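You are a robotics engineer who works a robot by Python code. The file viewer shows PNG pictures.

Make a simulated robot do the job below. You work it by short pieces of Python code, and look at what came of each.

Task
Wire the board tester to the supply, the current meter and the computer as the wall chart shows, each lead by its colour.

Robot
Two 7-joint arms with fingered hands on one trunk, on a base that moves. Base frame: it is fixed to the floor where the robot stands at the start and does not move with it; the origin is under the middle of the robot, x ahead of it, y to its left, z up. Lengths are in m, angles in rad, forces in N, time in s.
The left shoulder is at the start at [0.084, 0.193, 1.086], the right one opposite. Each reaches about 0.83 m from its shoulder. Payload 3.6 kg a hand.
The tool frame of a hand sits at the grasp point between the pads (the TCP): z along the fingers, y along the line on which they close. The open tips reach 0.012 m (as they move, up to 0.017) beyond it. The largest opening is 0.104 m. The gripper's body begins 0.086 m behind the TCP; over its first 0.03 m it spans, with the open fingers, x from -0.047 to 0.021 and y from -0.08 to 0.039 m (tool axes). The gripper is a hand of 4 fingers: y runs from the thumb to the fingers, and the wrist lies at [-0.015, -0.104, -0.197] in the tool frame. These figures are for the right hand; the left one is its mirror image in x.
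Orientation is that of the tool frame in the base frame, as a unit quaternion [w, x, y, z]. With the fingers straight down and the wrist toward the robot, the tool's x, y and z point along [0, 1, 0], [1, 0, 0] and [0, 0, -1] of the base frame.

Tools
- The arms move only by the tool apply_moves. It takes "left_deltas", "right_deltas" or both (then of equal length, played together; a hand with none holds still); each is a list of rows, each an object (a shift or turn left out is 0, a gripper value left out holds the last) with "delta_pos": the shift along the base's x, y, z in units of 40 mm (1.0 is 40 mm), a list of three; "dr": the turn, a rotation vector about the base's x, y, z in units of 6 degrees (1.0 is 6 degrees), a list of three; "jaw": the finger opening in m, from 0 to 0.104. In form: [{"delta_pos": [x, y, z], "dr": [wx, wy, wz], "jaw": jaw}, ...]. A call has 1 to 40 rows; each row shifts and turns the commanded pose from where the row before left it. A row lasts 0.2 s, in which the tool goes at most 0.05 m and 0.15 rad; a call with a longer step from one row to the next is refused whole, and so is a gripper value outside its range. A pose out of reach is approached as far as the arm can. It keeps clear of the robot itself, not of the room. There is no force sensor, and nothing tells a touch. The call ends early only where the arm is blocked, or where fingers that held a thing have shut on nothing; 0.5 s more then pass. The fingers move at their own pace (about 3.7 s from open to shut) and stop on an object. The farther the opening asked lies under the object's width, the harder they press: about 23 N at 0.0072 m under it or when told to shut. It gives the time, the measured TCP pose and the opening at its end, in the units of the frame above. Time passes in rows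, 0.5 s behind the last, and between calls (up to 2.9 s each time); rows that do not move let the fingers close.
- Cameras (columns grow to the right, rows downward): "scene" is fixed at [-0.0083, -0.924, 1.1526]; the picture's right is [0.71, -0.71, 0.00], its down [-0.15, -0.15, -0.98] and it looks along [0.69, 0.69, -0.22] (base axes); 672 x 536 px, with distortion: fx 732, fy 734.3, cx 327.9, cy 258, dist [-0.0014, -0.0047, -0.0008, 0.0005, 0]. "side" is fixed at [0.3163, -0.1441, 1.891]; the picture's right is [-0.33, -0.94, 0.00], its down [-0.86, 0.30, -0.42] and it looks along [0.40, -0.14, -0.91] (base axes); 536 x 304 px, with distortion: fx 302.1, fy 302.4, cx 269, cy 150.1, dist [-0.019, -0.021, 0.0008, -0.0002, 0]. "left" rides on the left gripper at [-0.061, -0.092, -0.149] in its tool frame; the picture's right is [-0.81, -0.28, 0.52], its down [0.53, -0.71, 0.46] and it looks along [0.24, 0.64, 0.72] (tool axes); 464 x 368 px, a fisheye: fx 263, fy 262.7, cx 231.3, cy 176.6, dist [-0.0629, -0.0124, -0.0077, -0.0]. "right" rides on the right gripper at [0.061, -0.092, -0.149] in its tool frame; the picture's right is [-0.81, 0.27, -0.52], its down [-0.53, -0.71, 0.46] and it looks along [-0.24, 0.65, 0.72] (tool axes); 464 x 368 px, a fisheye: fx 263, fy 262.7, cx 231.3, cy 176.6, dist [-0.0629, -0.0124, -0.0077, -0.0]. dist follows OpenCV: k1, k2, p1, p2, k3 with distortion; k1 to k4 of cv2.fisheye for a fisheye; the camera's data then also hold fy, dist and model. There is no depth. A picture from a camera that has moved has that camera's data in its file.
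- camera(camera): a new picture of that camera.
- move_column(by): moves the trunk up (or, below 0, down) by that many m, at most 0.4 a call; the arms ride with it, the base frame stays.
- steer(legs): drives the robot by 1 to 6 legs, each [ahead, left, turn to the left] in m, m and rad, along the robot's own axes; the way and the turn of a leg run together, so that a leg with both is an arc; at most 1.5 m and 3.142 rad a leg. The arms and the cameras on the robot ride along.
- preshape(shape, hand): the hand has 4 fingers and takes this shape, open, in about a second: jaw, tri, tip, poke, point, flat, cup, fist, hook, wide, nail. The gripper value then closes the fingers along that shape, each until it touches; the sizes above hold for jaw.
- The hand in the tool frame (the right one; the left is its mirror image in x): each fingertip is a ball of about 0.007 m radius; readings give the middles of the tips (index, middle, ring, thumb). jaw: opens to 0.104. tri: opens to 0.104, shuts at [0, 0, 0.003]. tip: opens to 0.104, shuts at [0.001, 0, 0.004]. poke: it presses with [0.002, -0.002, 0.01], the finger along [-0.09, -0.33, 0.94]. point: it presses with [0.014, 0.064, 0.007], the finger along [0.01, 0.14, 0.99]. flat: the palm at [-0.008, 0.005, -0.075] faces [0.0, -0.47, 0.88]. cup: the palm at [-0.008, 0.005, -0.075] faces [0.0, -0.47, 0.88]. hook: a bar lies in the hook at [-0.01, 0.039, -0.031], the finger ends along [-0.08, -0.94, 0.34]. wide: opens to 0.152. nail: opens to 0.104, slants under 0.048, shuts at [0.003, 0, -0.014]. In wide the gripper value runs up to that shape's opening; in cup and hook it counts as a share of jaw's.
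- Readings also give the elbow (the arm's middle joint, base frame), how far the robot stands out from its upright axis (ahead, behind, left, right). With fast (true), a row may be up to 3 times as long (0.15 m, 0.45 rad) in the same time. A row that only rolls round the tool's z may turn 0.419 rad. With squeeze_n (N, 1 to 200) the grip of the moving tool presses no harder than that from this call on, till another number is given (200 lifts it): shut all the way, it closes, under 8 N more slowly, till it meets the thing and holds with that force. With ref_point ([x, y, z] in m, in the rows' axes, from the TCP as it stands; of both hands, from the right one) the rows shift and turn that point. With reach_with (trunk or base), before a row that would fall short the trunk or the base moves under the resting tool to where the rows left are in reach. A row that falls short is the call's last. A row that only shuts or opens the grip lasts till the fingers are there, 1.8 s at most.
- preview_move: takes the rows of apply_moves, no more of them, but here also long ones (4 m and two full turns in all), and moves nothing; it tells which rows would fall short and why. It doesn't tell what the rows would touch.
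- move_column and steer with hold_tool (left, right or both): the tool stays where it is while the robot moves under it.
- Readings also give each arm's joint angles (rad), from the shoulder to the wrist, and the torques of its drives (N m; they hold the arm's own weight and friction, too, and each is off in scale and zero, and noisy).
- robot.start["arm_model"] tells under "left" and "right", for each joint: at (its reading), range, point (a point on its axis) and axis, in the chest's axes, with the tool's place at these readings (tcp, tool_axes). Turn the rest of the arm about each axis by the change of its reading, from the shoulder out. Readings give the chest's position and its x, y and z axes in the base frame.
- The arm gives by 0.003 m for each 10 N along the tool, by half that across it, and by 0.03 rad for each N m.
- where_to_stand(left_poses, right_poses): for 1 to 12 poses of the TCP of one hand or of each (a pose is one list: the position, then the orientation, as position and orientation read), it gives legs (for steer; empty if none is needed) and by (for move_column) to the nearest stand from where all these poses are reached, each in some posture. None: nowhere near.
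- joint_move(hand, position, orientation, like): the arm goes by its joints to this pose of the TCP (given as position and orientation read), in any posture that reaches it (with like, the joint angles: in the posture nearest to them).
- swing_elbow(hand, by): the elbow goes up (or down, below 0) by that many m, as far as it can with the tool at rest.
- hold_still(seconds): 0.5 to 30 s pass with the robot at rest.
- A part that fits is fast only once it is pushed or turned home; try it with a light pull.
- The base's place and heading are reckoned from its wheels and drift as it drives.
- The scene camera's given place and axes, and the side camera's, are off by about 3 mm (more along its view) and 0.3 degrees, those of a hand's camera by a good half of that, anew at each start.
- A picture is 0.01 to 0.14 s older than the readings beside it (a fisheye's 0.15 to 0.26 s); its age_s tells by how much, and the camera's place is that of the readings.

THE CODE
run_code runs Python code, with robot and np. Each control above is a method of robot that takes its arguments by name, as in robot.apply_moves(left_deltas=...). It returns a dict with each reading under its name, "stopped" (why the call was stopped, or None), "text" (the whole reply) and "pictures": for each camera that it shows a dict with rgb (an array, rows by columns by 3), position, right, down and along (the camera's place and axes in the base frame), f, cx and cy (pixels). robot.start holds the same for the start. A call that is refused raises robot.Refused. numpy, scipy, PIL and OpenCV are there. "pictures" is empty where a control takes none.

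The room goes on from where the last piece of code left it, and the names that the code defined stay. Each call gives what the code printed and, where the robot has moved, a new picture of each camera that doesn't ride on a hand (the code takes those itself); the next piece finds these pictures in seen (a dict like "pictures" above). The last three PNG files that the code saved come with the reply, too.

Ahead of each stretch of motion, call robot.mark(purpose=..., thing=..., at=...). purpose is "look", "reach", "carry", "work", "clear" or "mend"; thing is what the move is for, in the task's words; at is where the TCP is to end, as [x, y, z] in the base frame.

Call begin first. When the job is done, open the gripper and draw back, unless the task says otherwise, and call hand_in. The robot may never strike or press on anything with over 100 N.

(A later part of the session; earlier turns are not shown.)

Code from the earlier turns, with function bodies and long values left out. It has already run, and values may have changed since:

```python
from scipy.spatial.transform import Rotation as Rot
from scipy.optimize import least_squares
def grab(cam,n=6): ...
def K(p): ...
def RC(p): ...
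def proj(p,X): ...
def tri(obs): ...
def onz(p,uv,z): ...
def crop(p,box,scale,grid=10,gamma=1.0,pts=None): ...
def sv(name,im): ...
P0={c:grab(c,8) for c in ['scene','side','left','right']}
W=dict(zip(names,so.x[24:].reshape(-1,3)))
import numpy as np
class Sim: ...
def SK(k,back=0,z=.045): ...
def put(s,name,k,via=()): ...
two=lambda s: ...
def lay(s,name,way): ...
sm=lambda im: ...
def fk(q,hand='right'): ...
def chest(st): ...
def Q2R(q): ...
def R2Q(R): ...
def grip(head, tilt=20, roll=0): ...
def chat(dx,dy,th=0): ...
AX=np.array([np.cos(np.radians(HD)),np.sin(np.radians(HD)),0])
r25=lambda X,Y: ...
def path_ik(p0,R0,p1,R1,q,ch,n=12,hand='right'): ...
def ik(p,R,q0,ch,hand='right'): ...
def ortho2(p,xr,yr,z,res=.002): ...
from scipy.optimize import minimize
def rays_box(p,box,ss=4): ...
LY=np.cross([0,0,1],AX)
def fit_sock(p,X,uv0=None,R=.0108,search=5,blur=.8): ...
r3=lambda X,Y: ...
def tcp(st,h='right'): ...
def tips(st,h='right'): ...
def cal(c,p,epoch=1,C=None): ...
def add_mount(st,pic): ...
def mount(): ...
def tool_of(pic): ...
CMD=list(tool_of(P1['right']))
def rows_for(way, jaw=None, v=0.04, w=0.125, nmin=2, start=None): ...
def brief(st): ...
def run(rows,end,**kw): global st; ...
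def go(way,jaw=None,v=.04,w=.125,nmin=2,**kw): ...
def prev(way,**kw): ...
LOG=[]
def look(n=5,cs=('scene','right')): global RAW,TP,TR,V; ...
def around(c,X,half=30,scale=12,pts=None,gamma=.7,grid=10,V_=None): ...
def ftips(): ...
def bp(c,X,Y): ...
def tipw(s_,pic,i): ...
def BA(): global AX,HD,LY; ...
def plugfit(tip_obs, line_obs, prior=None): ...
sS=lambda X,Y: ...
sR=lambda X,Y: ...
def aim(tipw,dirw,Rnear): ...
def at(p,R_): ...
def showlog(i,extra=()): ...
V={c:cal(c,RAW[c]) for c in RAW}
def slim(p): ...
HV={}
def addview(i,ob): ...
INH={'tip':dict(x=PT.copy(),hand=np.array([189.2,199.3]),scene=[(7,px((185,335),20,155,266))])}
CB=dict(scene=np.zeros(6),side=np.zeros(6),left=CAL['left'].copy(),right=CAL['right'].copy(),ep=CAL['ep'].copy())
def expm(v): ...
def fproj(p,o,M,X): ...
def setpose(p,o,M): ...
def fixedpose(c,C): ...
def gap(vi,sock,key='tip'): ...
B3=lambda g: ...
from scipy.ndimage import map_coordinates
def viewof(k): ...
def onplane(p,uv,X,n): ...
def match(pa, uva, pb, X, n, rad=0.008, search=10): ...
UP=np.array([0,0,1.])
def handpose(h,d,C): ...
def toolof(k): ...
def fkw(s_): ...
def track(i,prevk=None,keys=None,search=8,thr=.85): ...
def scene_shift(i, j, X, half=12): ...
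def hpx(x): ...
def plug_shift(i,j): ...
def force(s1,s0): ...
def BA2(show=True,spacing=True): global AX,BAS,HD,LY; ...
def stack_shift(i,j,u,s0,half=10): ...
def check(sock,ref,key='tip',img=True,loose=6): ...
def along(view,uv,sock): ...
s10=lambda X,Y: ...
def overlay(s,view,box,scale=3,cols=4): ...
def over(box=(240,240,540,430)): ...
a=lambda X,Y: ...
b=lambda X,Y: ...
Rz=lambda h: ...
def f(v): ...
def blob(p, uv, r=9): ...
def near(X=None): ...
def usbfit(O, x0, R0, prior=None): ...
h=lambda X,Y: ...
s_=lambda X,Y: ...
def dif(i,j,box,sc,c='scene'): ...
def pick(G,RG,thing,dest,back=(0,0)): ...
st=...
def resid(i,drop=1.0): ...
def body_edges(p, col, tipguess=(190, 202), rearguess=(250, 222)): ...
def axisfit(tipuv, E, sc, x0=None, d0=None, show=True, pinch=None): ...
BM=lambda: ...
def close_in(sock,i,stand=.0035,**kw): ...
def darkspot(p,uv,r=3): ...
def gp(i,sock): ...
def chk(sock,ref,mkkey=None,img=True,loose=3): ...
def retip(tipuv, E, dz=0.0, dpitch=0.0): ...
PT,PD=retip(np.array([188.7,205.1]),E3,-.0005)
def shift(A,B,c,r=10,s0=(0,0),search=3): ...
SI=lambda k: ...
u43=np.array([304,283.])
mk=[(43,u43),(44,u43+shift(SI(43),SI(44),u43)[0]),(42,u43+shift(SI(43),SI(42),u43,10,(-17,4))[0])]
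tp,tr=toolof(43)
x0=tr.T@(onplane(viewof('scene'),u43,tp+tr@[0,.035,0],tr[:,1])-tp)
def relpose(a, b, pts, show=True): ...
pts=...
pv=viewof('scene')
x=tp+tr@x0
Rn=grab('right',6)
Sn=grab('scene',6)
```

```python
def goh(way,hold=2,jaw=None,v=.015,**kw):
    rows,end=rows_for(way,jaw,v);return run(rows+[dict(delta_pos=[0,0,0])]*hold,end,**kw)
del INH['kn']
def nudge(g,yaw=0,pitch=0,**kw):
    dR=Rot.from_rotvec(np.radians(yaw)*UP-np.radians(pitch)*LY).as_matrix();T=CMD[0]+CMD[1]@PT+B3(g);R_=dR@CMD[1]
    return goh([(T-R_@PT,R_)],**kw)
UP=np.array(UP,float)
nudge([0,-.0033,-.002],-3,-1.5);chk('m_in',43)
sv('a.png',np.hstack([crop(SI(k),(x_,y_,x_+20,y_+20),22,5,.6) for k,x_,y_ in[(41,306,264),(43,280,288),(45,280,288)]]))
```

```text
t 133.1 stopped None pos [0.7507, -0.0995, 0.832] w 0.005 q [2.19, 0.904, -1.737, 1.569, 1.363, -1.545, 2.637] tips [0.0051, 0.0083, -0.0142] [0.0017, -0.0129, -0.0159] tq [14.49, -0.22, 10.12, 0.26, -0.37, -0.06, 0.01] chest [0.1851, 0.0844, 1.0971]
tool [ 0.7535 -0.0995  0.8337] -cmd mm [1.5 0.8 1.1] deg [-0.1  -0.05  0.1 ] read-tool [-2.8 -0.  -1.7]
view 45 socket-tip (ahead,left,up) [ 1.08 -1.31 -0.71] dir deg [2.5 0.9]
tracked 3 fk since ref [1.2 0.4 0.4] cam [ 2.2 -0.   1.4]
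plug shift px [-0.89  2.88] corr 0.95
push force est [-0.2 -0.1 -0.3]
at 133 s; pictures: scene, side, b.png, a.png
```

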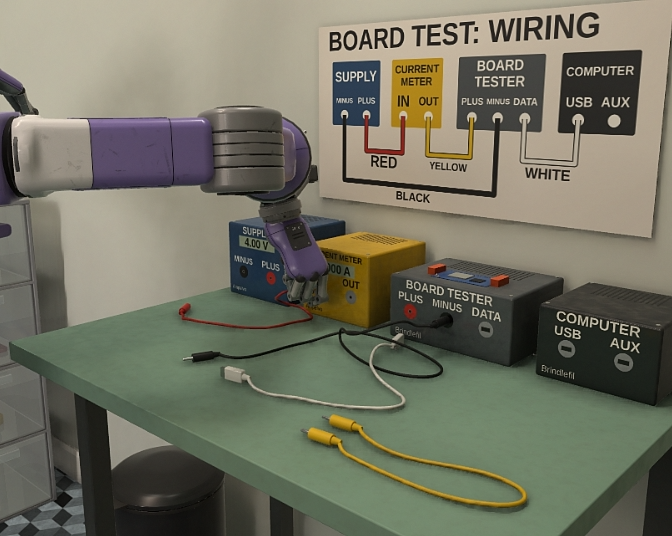

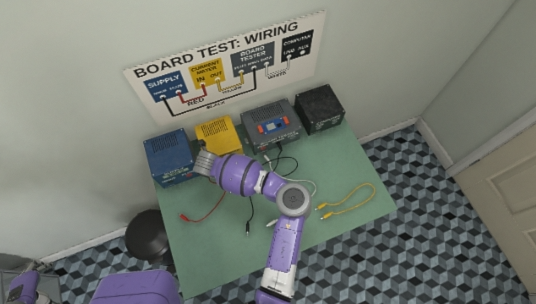

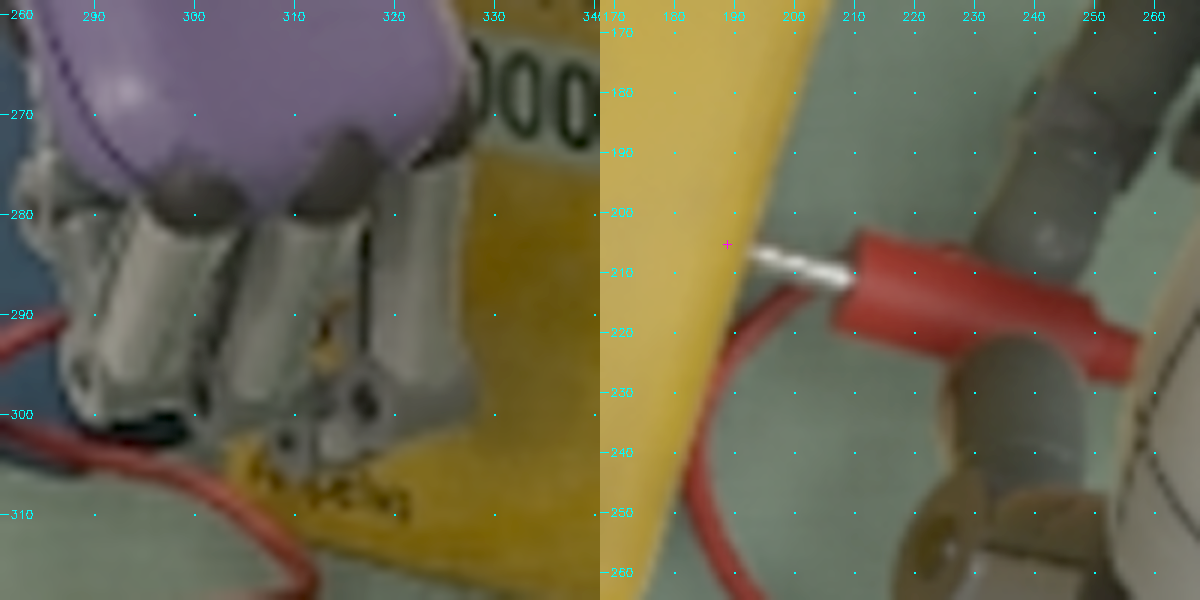

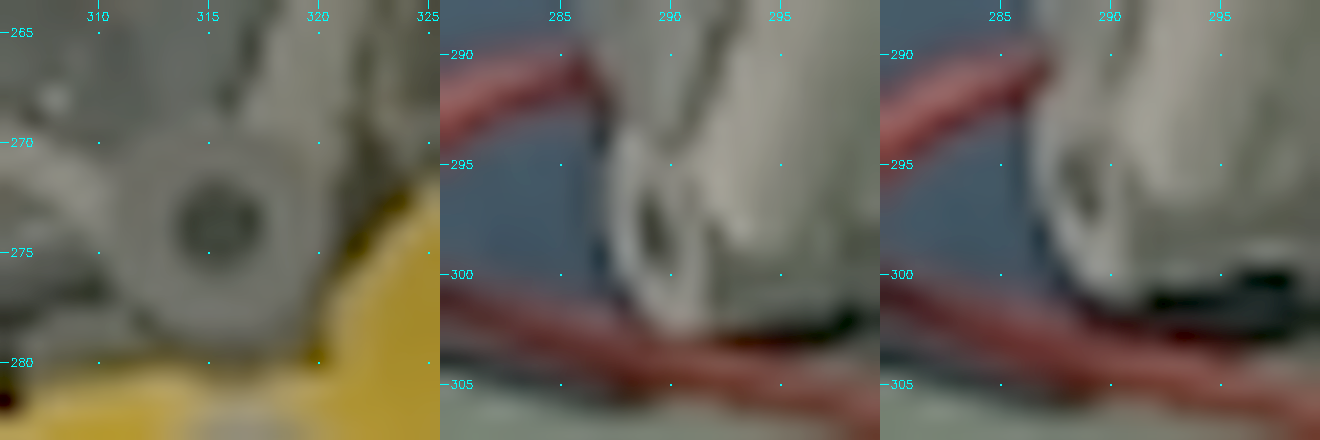

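```python
def relpose(a,b,pts,show=True,search=4):
    pa=viewof(a);o,M,pt,Rt=handpose(HV[a],HV[a]['d'],CB);A=LOG[a][1]['right'];B=LOG[b][1]['right']
    ob_=o+np.array(B['position'])-A['position'];Mb=RC(B)@RC(A).T@M;pb0=setpose(B,ob_,Mb);X=[];U=[]
    for uv,z in pts:
        x=onz(pa,uv,z);u=proj(pb0,x)
        if not(8<u[0]<456 and 7<u[1]<361): continue
        u,c=match(pa,np.array(uv,float),pb0,x,UP,.0045 if z>.85 else .01,search)
        if c>.8: X.append(x);U.append(u)
    X=np.array(X);U=np.array(U)
    r=least_squares(lambda v:np.r_[(fproj(P0['right'],ob_+v[:3],expm(v[3:])@Mb,X)-U).ravel(),v[3:]/.02],np.zeros(6),x_scale=.001,loss='cauchy',f_scale=.25)
    dR=expm(r.x[3:])@Mb@M.T;tp=ob_+r.x[:3]+dR@(pt-o);tr=dR@Rt
    if show: print(len(X),'pts, median res',np.round(np.median(abs(r.fun)),2))
    return tp,tr
def gq(pose,sock):
    tp,tr=pose;g=BM()@(W[sock]-tp-tr@PT);print('socket-tip (ahead,left,up)',np.round(g*1e3,2),'dir deg',np.round(np.degrees(BM()@tr@PD)[1:],1));return g
P45=relpose(43,45,pts);gq(P45,'m_in')
pv=viewof('scene');ms=[(toolof(41),(315.45,273.8)),(P45,(288.7,296.3))]
r=least_squares(lambda x:np.concatenate([proj(pv,a_+b_@x)-u for (a_,b_),u in ms]),[-.04,.015,-.037],x_scale=.001);print(r.x,r.fun)
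for k,u in[(43,(289.35,298.2)),(44,(290.1,296.4))]: print(k,proj(pv,toolof(k)[0]+toolof(k)[1]@r.x)-u)
print(np.round((toolof(41)[0]-tool_of(LOG[41][1]['right'])[0])*1e3,1))
```

```text
19 pts, median res 0.03
socket-tip (ahead,left,up) [ 1.07 -1.26 -0.48] dir deg [2.5 1. ]
[-0.0376  0.0153 -0.0367] [-0.0216 -0.0341 -0.0081  0.0418]
43 [-0.3495  0.0594]
44 [-0.3697  0.8514]
[0.8 1.  1.3]
at 133 s; pictures: none, as the robot has not moved
```

```python
def steps(gs,hold=1,**kw):
    rows=[dict(delta_pos=(B3(g)/.04).tolist()) for g in gs]+[dict(delta_pos=[0,0,0])]*hold
    return run(rows,[CMD[0]+B3(np.sum(gs,0)),CMD[1]],**kw)
def chk2(sock,a,ref,pts):
    look(6);i=len(LOG)-1;P_=relpose(a,i,pts);g=gq(P_,sock);print('log',i);plug_shift(ref,i);force(st,LOG[ref][0]);T=TP+TR@PT
    sv('b.png',np.hstack([around('scene',T-.015*AX,30,10),around('right',T-.02*AX,50,6,np.array([T]))]));return g
steps([[0,-.0013,-.0003],[.001,0,0],[.002,0,0],[.002,0,0]]);chk2('m_in',43,45,pts)
```

```text
t 134.2 stopped None pos [0.756, -0.1008, 0.8321] w 0.0048 q [2.187, 0.895, -1.735, 1.541, 1.363, -1.541, 2.618] tips [0.0047, 0.0084, -0.013] [0.0017, -0.0129, -0.0159] tq [15.64, -0.51, 11.13, -0.01, -0.77, 0.3, 0.12] chest [0.1848, 0.0844, 1.0972]
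tool [ 0.758  -0.1012  0.8324] -cmd mm [1.  0.1 0.1] deg [-0.14 -0.1   0.02] read-tool [-2.   0.4 -0.3]
19 pts, median res 0.05
socket-tip (ahead,left,up) [-2.79  0.5  -0.08] dir deg [2.4 1. ]
log 46
plug shift px [0.32 0.46] corr 0.95
push force est [2.2 0.3 1.4]
at 134 s; pictures: scene, side, b.png
```

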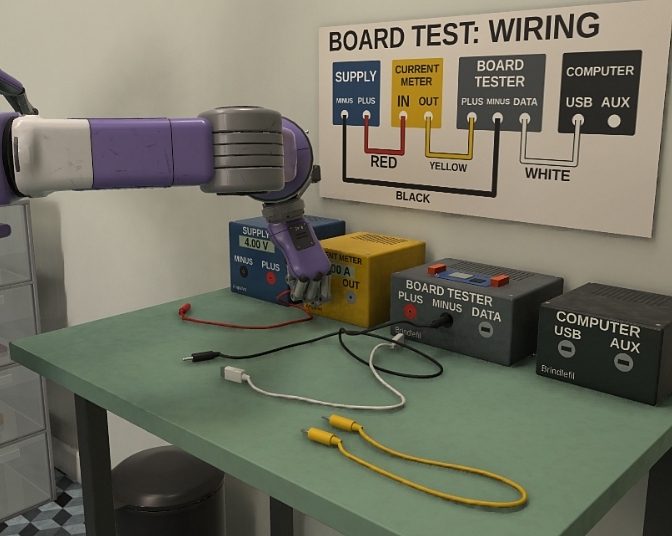

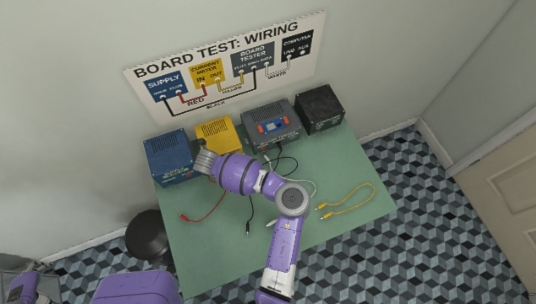

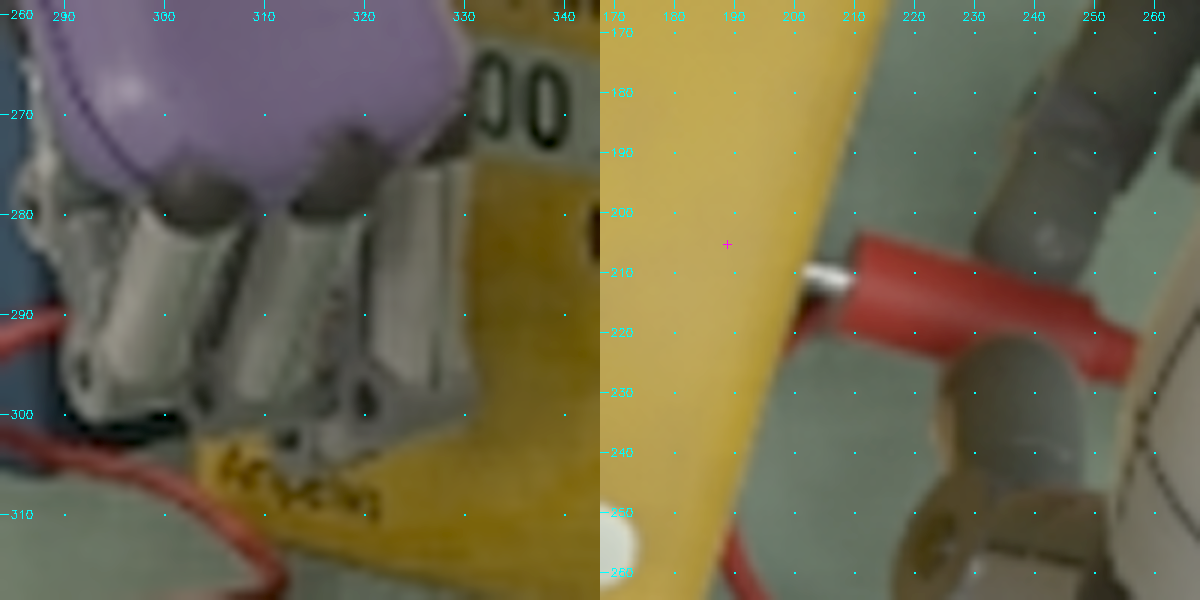

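```python
steps([[.002,.0003,0],[.002,0,0]]);chk2('m_in',43,45,pts)
```

```text
t 135.0 stopped None pos [0.7598, -0.0999, 0.8322] w 0.0048 q [2.187, 0.887, -1.731, 1.524, 1.363, -1.541, 2.609] tips [0.0047, 0.0084, -0.013] [0.0017, -0.0129, -0.0159] tq [16.02, -0.63, 11.38, -0.32, -0.84, 0.32, 0.11] chest [0.1848, 0.0844, 1.0972]
tool [ 0.7605 -0.1     0.8328] -cmd mm [-0.6  0.8  0.5] deg [-0.13 -0.01  0.05] read-tool [-0.7  0.1 -0.6]
19 pts, median res 0.07
socket-tip (ahead,left,up) [-6.28  0.87 -0.84] dir deg [2.4 1. ]
log 47
plug shift px [7.71 2.62] corr 0.52
push force est [2.4 0.2 2.1]
at 135 s; pictures: scene, side, b.png
```

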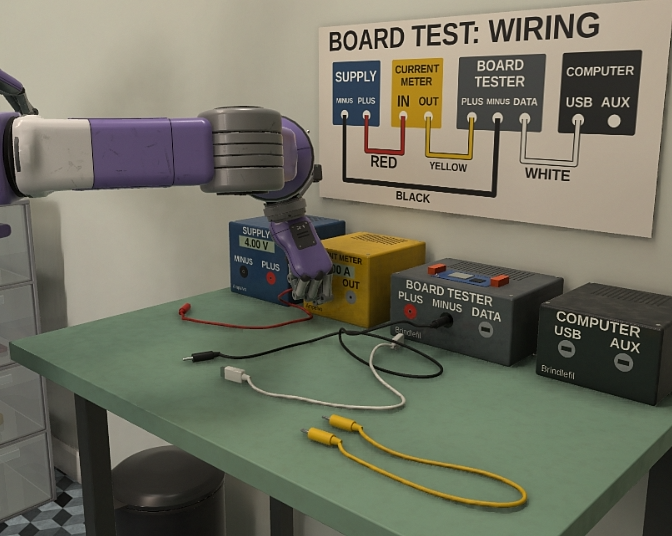

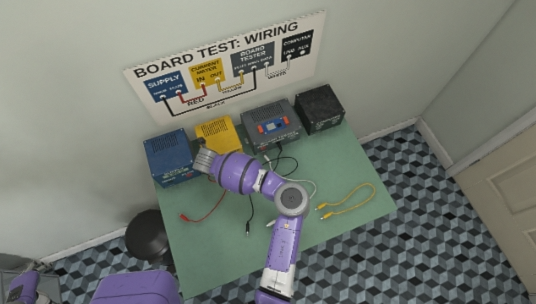

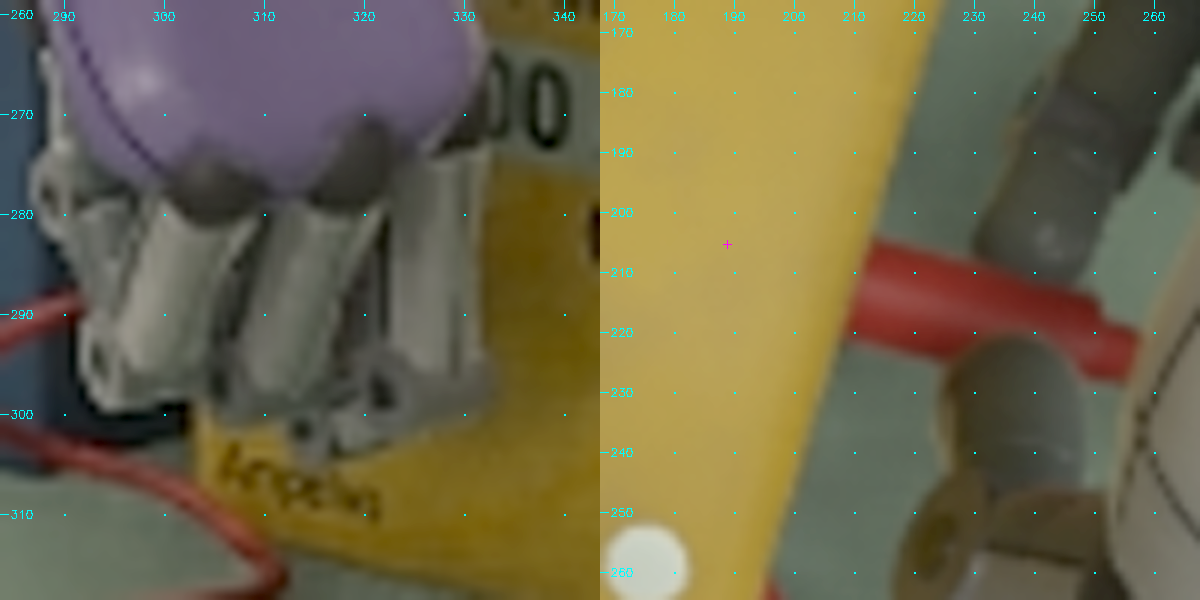

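```python
steps([[.002,.0004,-.0003],[.0025,.0003,-.0002],[.0025,0,0],[.0025,0,0],[.0025,0,0]],squeeze_n=20);chk2('m_in',43,45,pts)
sv('a.png',crop(V['right'],(215,185,275,245),12,5,.7))
```

```text
t 136.4 stopped None pos [0.7683, -0.0974, 0.8324] w 0.0047 q [2.18, 0.859, -1.726, 1.471, 1.365, -1.536, 2.581] tips [0.0044, 0.008, -0.0144] [0.0012, -0.012, -0.0149] tq [17.23, -0.26, 11.96, -2.93, -2.41, 1.65, 0.31] chest [0.1851, 0.0851, 1.0971]
tool [ 0.7687 -0.0979  0.8315] -cmd mm [-4.3  1.6 -0.3] deg [-0.03 -0.06  0.15] read-tool [-0.4  0.5  0.9]
19 pts, median res 0.06
socket-tip (ahead,left,up) [-15.36  -0.95  -0.7 ] dir deg [2.5 0.9]
log 48
plug shift px [ 5.7  11.01] corr 0.26
push force est [12.4 -0.4 -0.4]
at 136 s; pictures: scene, side, b.png, a.png
```

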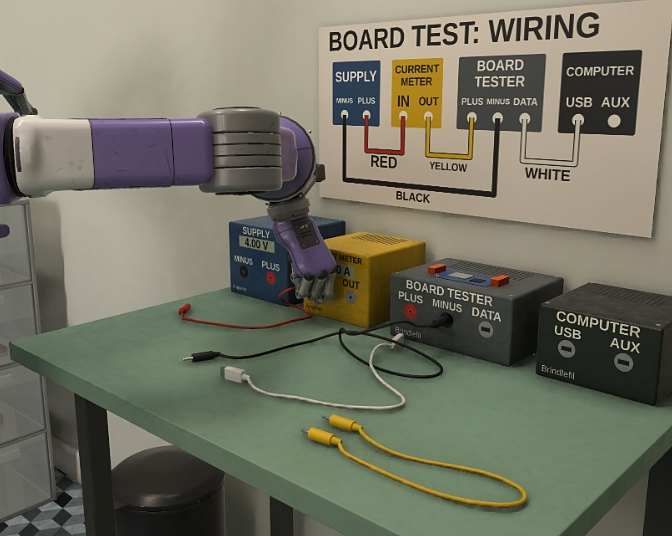

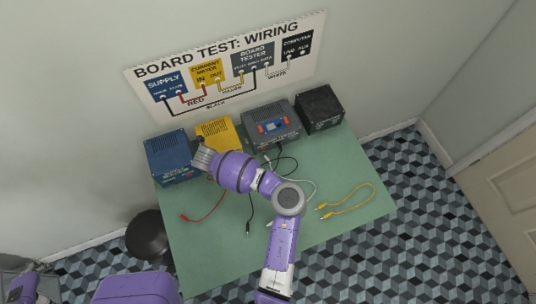

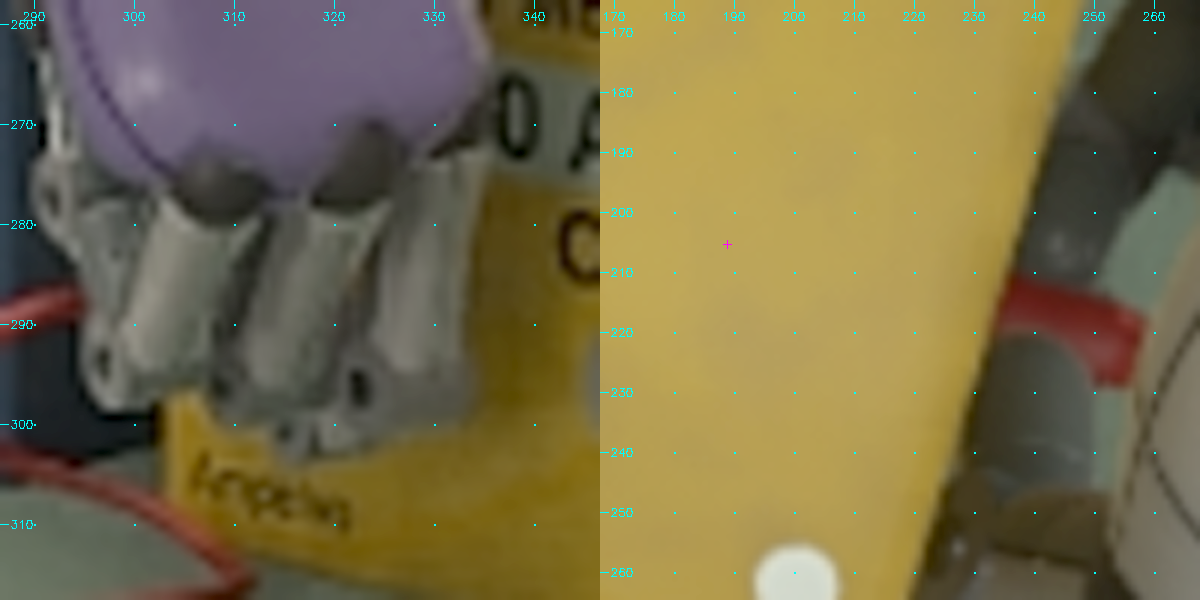

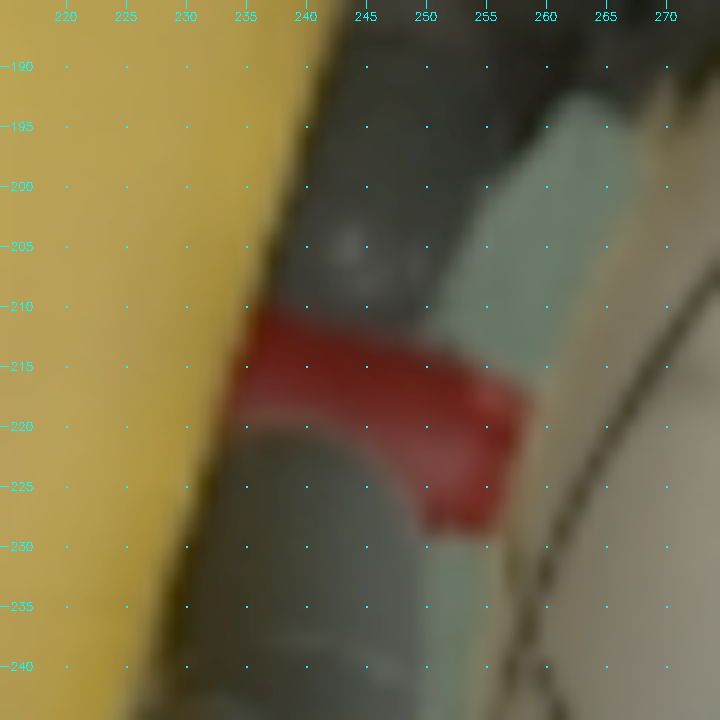

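```python
steps([[.002,-.0003,0]]);chk2('m_in',43,45,pts)
sv('a.png',np.hstack([crop(LOG[k][1]['right'],(230,195,270,240),11,5,.6) for k in(45,48,49)]))
```

```text
t 136.9 stopped None pos [0.7692, -0.0981, 0.8328] w 0.0047 q [2.178, 0.857, -1.726, 1.464, 1.365, -1.536, 2.58] tips [0.0044, 0.008, -0.0144] [0.0018, -0.0115, -0.0151] tq [18.16, -0.04, 12.41, -3.05, -2.82, 1.97, 0.38] chest [0.1847, 0.0851, 1.0972]
tool [ 0.7697 -0.0986  0.832 ] -cmd mm [-5.4  1.1  0.2] deg [-0.2  -0.07  0.12] read-tool [-0.5  0.5  0.8]
19 pts, median res 0.05
socket-tip (ahead,left,up) [-15.87  -0.83  -0.61] dir deg [2.5 1. ]
log 49
plug shift px [ 5.82 12.32] corr 0.26
push force est [14.6 -0.6  0.2]
at 137 s; pictures: scene, side, b.png, a.png
```

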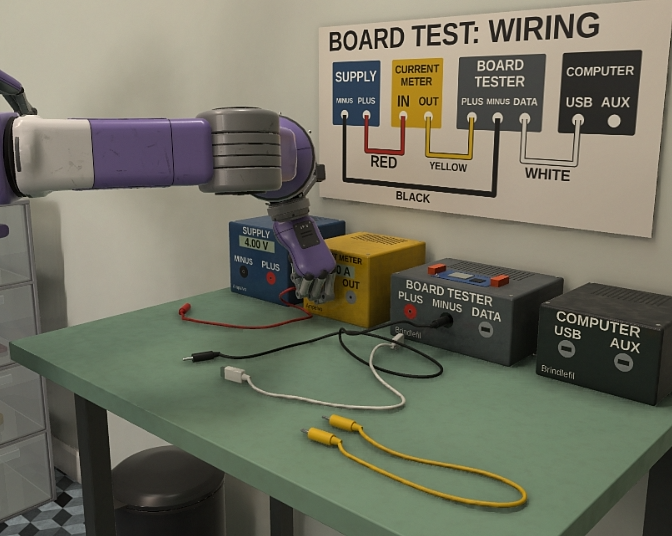

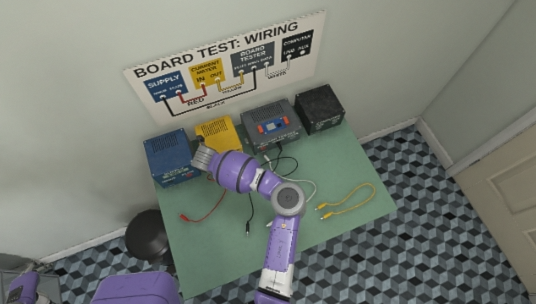

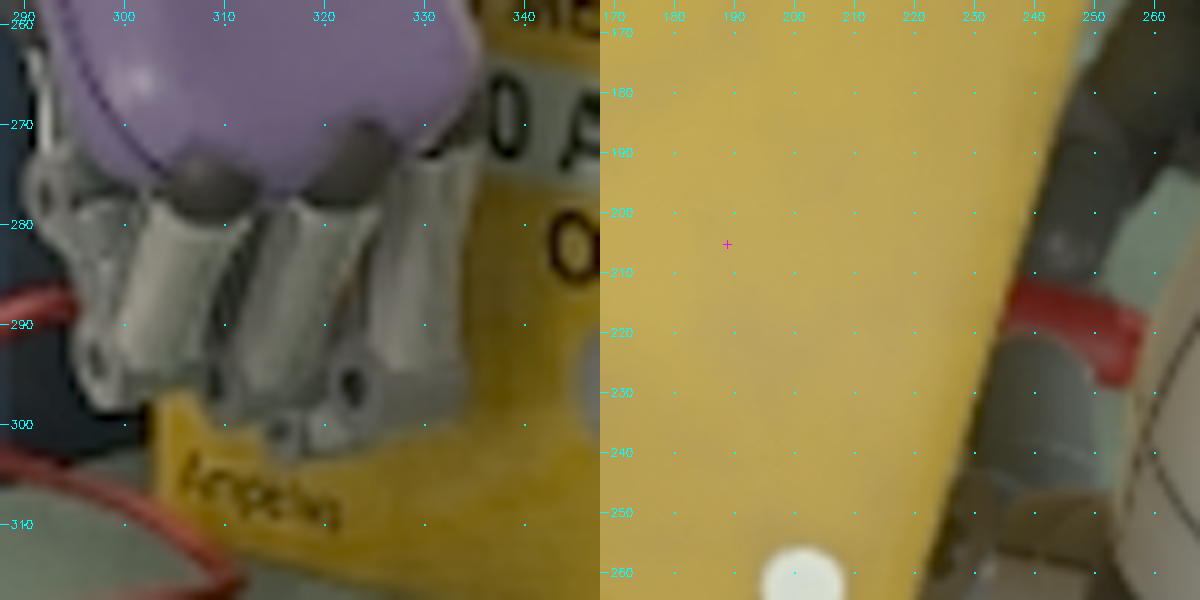

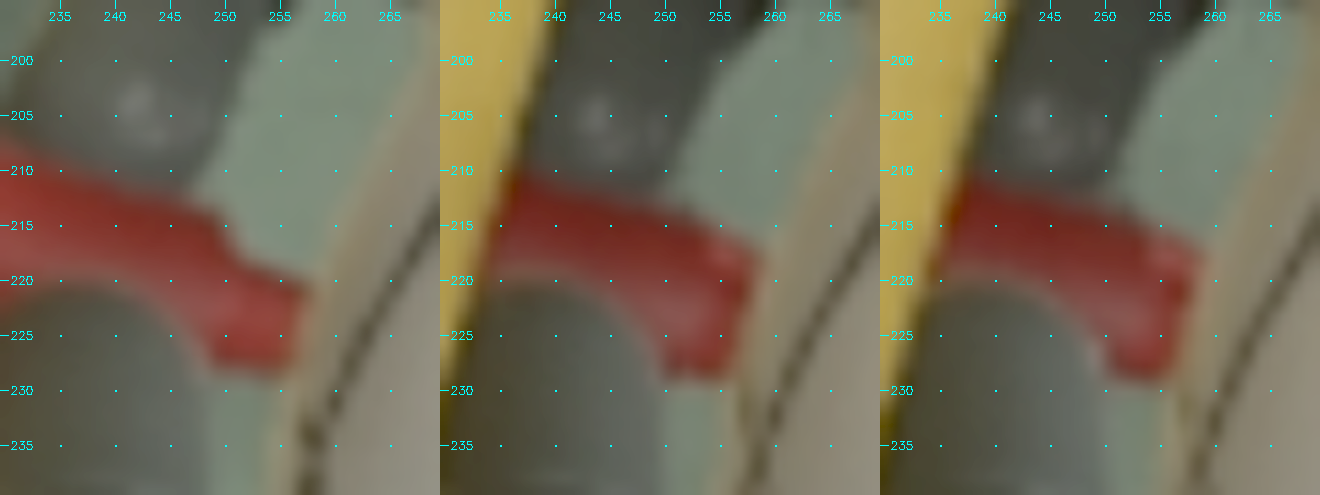

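```python
steps([[-.005,0,0],[-.0047,0,0]]);chk2('m_in',43,45,pts)
sv('a.png',np.hstack([crop(LOG[k][1]['right'],(230,195,270,240),11,5,.6) for k in(45,49,50)]))
L8=cal('left',grab('left',8));sv('c.png',np.hstack([crop(V['scene'],(165,290,215,335),12,10,.7),crop(L8,(414,110,464,155),12,10,.7)]))
```

```text
t 137.6 stopped None pos [0.7664, -0.0988, 0.8323] w 0.0043 q [2.178, 0.871, -1.721, 1.494, 1.358, -1.539, 2.594] tips [0.0044, 0.008, -0.0144] [0.003, -0.0135, -0.0153] tq [14.84, 0.91, 9.69, -0.45, -0.37, -0.71, 0.07] chest [0.1859, 0.0856, 1.0975]
tool [ 0.767  -0.0987  0.8321] -cmd mm [1.6 1.5 0.3] deg [-0.07 -0.38  0.19] read-tool [-0.6 -0.1  0.2]
19 pts, median res 0.03
socket-tip (ahead,left,up) [-14.63  -0.9   -1.08] dir deg [2.5 1.3]
log 50
plug shift px [ 8.   -1.98] corr 0.19
push force est [-2.  -2.3  1.5]
at 138 s; pictures: scene, side, b.png, a.png, c.png
```

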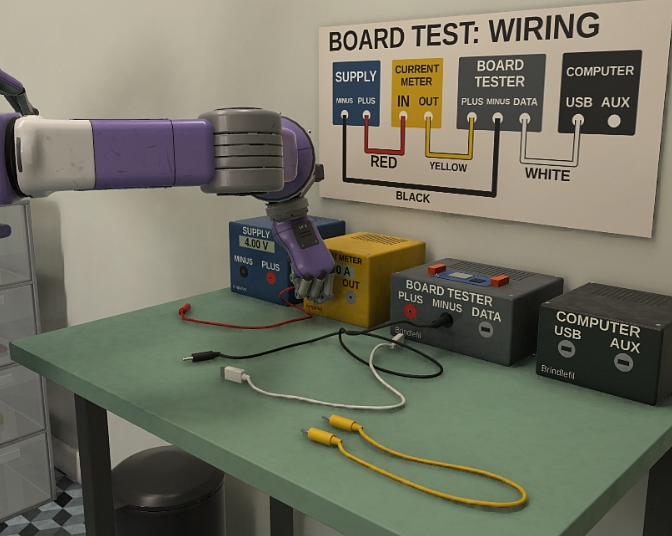

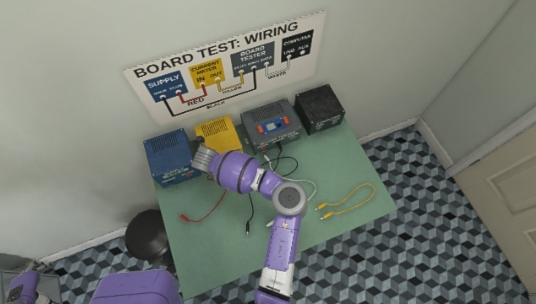

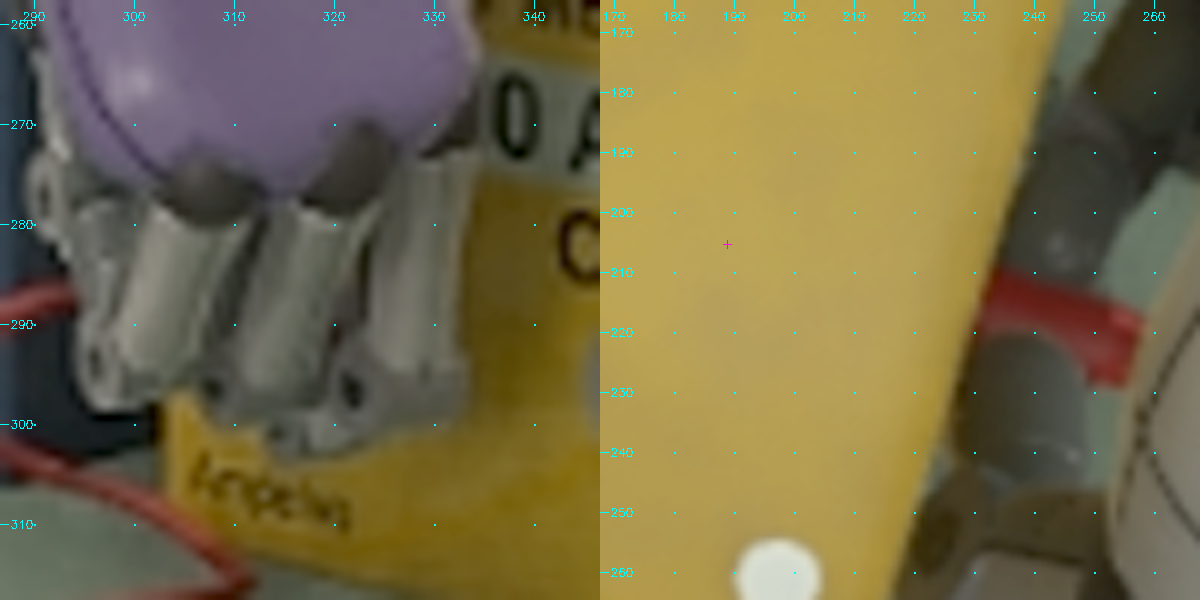

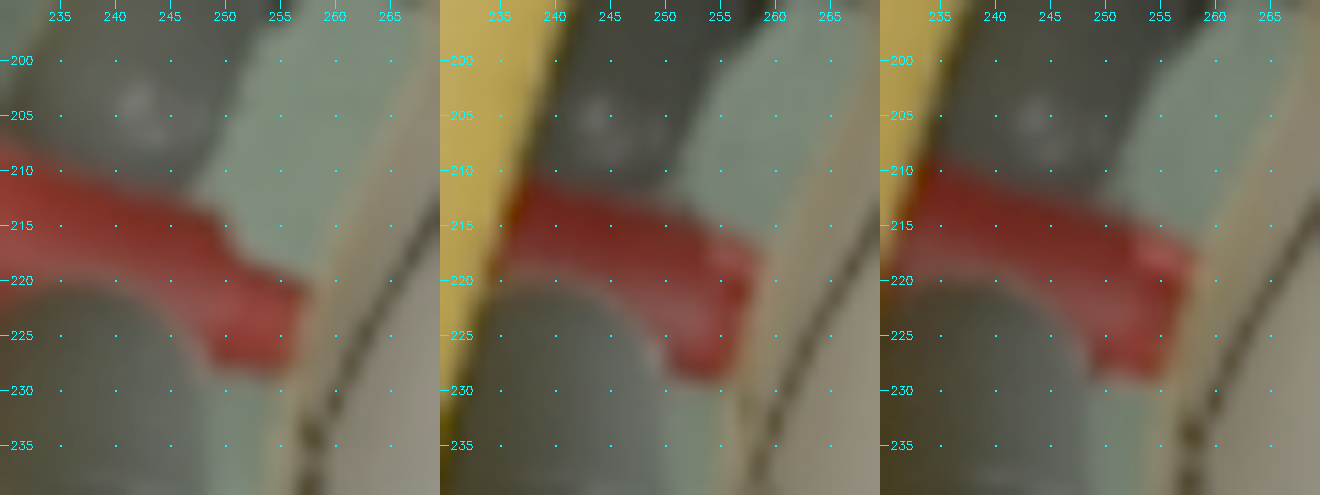

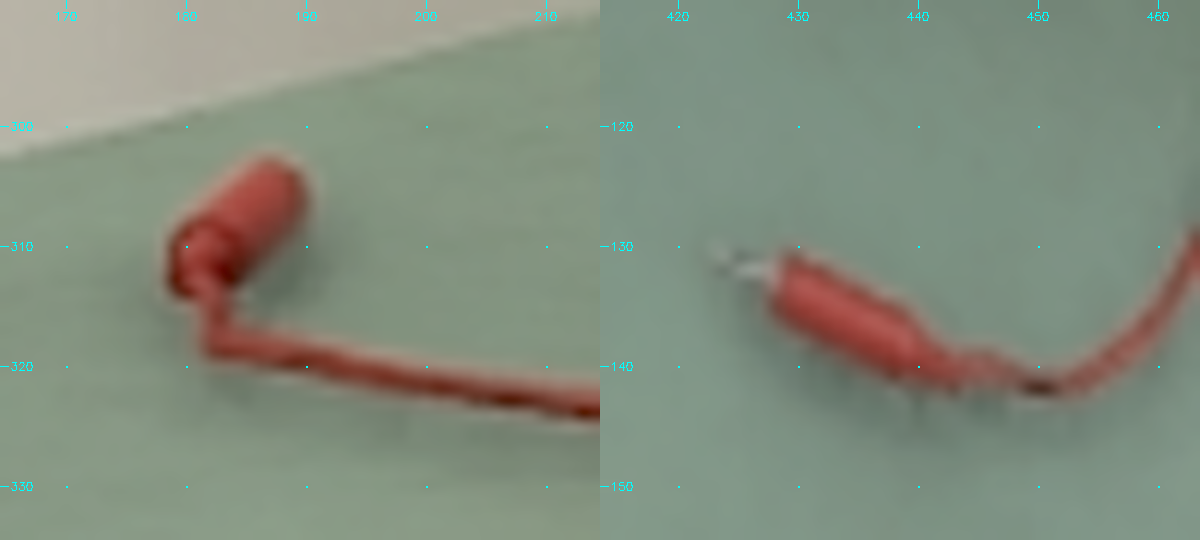

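```python
Xf,e=tri([(V['scene'],(187,305.6)),(L8,(428,133.2))]);Xr,e2=tri([(V['scene'],(181.3,311)),(L8,(439.3,138.2))]);print(Xf,e,Xr,e2)
Xf=(onz(V['scene'],(187,305.6),.807)+onz(L8,(428,133.2),.807))/2;Xr=(onz(V['scene'],(181.3,311),.807)+onz(L8,(439.3,138.2),.807))/2
d=(Xf-Xr)/np.linalg.norm(Xf-Xr);hd=np.degrees(np.arctan2(d[1],d[0]));print(Xf,Xr,hd)
G=(Xf+Xr)/2-.005*d;G[2]=.8075
p0=CMD[0]+.0035*AX;R0=CMD[1]
for h_ in(hd,hd+10,hd+20):
    RG=grip(h_,10);way=[(p0-.035*R0[:,2]-.004*AX,R0),at([.70,-.03,.885],grip(h_/2,10,14)),at(G+[0.005,-.005,.045],RG),at(G+[0,0,.025],RG)]
    prev(way+[at(G,RG),at(G+[0,0,.03],RG),at([.70,.008,.846],grip(-1,10,30)),at([.768,.01,.846],grip(-1,10,30))])
```

```text
[0.6566 0.077  0.8074] [ 0.167  -0.1411  0.0126  0.2524] [0.6345 0.0594 0.8071] [ 0.6229 -0.5042  0.0453  0.9379]
[0.657  0.0771 0.807 ] [0.6343 0.0581 0.807 ] 39.91199893579794
21 every row is in reach
right fingertips at the last pose, as now bent (base frame): [[0.768, 0.003, 0.84], [0.748, -0.009, 0.882], [0.73, -0.009, 0.886], [0.767, 0.02, 0.852]]
23 every row is in reach
right fingertips at the last pose, as now bent (base frame): [[0.768, 0.002, 0.841], [0.748, -0.01, 0.882], [0.73, -0.01, 0.887], [0.767, 0.02, 0.852]]
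26 every row is in reach
right fingertips at the last pose, as now bent (base frame): [[0.768, 0.003, 0.841], [0.749, -0.009, 0.882], [0.731, -0.009, 0.887], [0.768, 0.02, 0.852]]
at 138 s; pictures: scene, side
```

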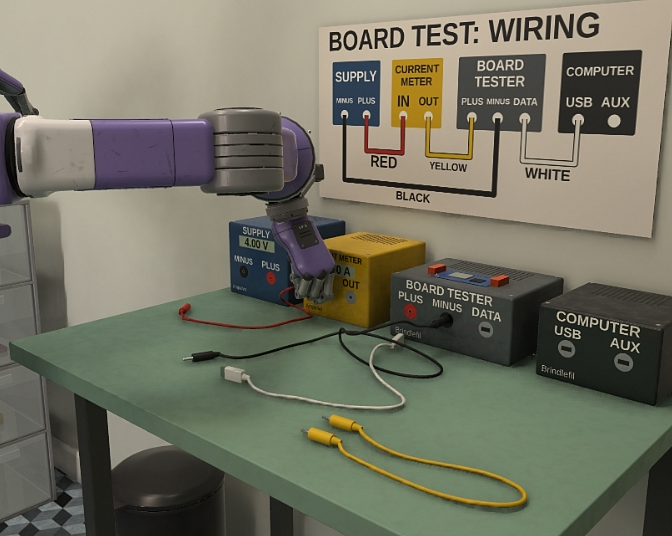

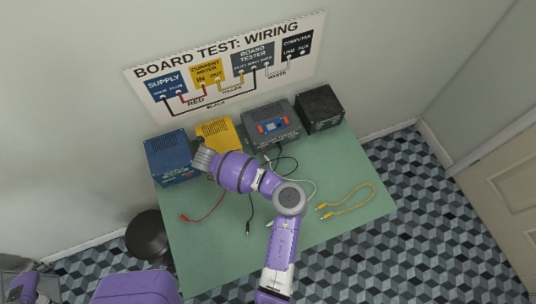

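```python
def letgo(thing,fwd=.0035,jaw=.022):
    robot.mark(purpose='clear',thing=thing,at=(CMD[0]-.035*CMD[1][:,2]).tolist())
    run([dict(delta_pos=(fwd*AX/.04).tolist()),dict(jaw=jaw)],[CMD[0]+fwd*AX,CMD[1]])
letgo('red lead plug in meter IN')
RG=grip(hd,10);way=[(p0-.035*R0[:,2]-.004*AX,R0),at([.725,-.085,.89],grip(8,11,20)),at([.68,0,.882],grip(26,10,10)),at(G+[0.005,-.005,.045],RG),at(G+[0,0,.025],RG)]
t=prev(way)
if 'every row' in t:
    robot.mark(purpose='reach',thing='red lead, other plug',at=at(G,RG)[0].tolist())
    goh(way,1,v=.04);look();over((140,200,440,400));near();print(ftips())
```

```text
t 139.3 stopped None pos [0.7672, -0.0997, 0.8309] w 0.0227 q [2.176, 0.864, -1.719, 1.477, 1.36, -1.539, 2.585] tips [0.0015, 0.018, -0.0126] [0.004, -0.0192, -0.0146] tq [15.79, -0.28, 10.23, 0.53, -0.28, -0.15, 0.04] chest [0.1855, 0.0854, 1.0975]
11 every row is in reach
right fingertips at the last pose, as now bent (base frame): [[0.653, 0.049, 0.831], [0.626, 0.055, 0.863], [0.611, 0.047, 0.868], [0.63, 0.078, 0.833]]
t 142.1 stopped None pos [0.6409, 0.0644, 0.8175] w 0.0216 q [2.225, 0.497, -1.899, 2.011, 1.044, -1.772, 2.676] tips [0.0015, 0.018, -0.0126] [0.0018, -0.0197, -0.0147] tq [14.33, 0.22, 9.62, 0.73, -0.51, -0.4, 0.06] chest [0.1868, 0.0851, 1.094]
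tool [0.6437 0.063  0.8171] -cmd mm [ 1.   0.5 -0.6] deg [-0.34 -0.03 -0.16] read-tool [-2.8  1.4  0.4]
[[0.6547 0.0488 0.8299]
 [0.6305 0.0777 0.8318]]
at 142 s; pictures: scene, side, a.png, b.png, c.png
```

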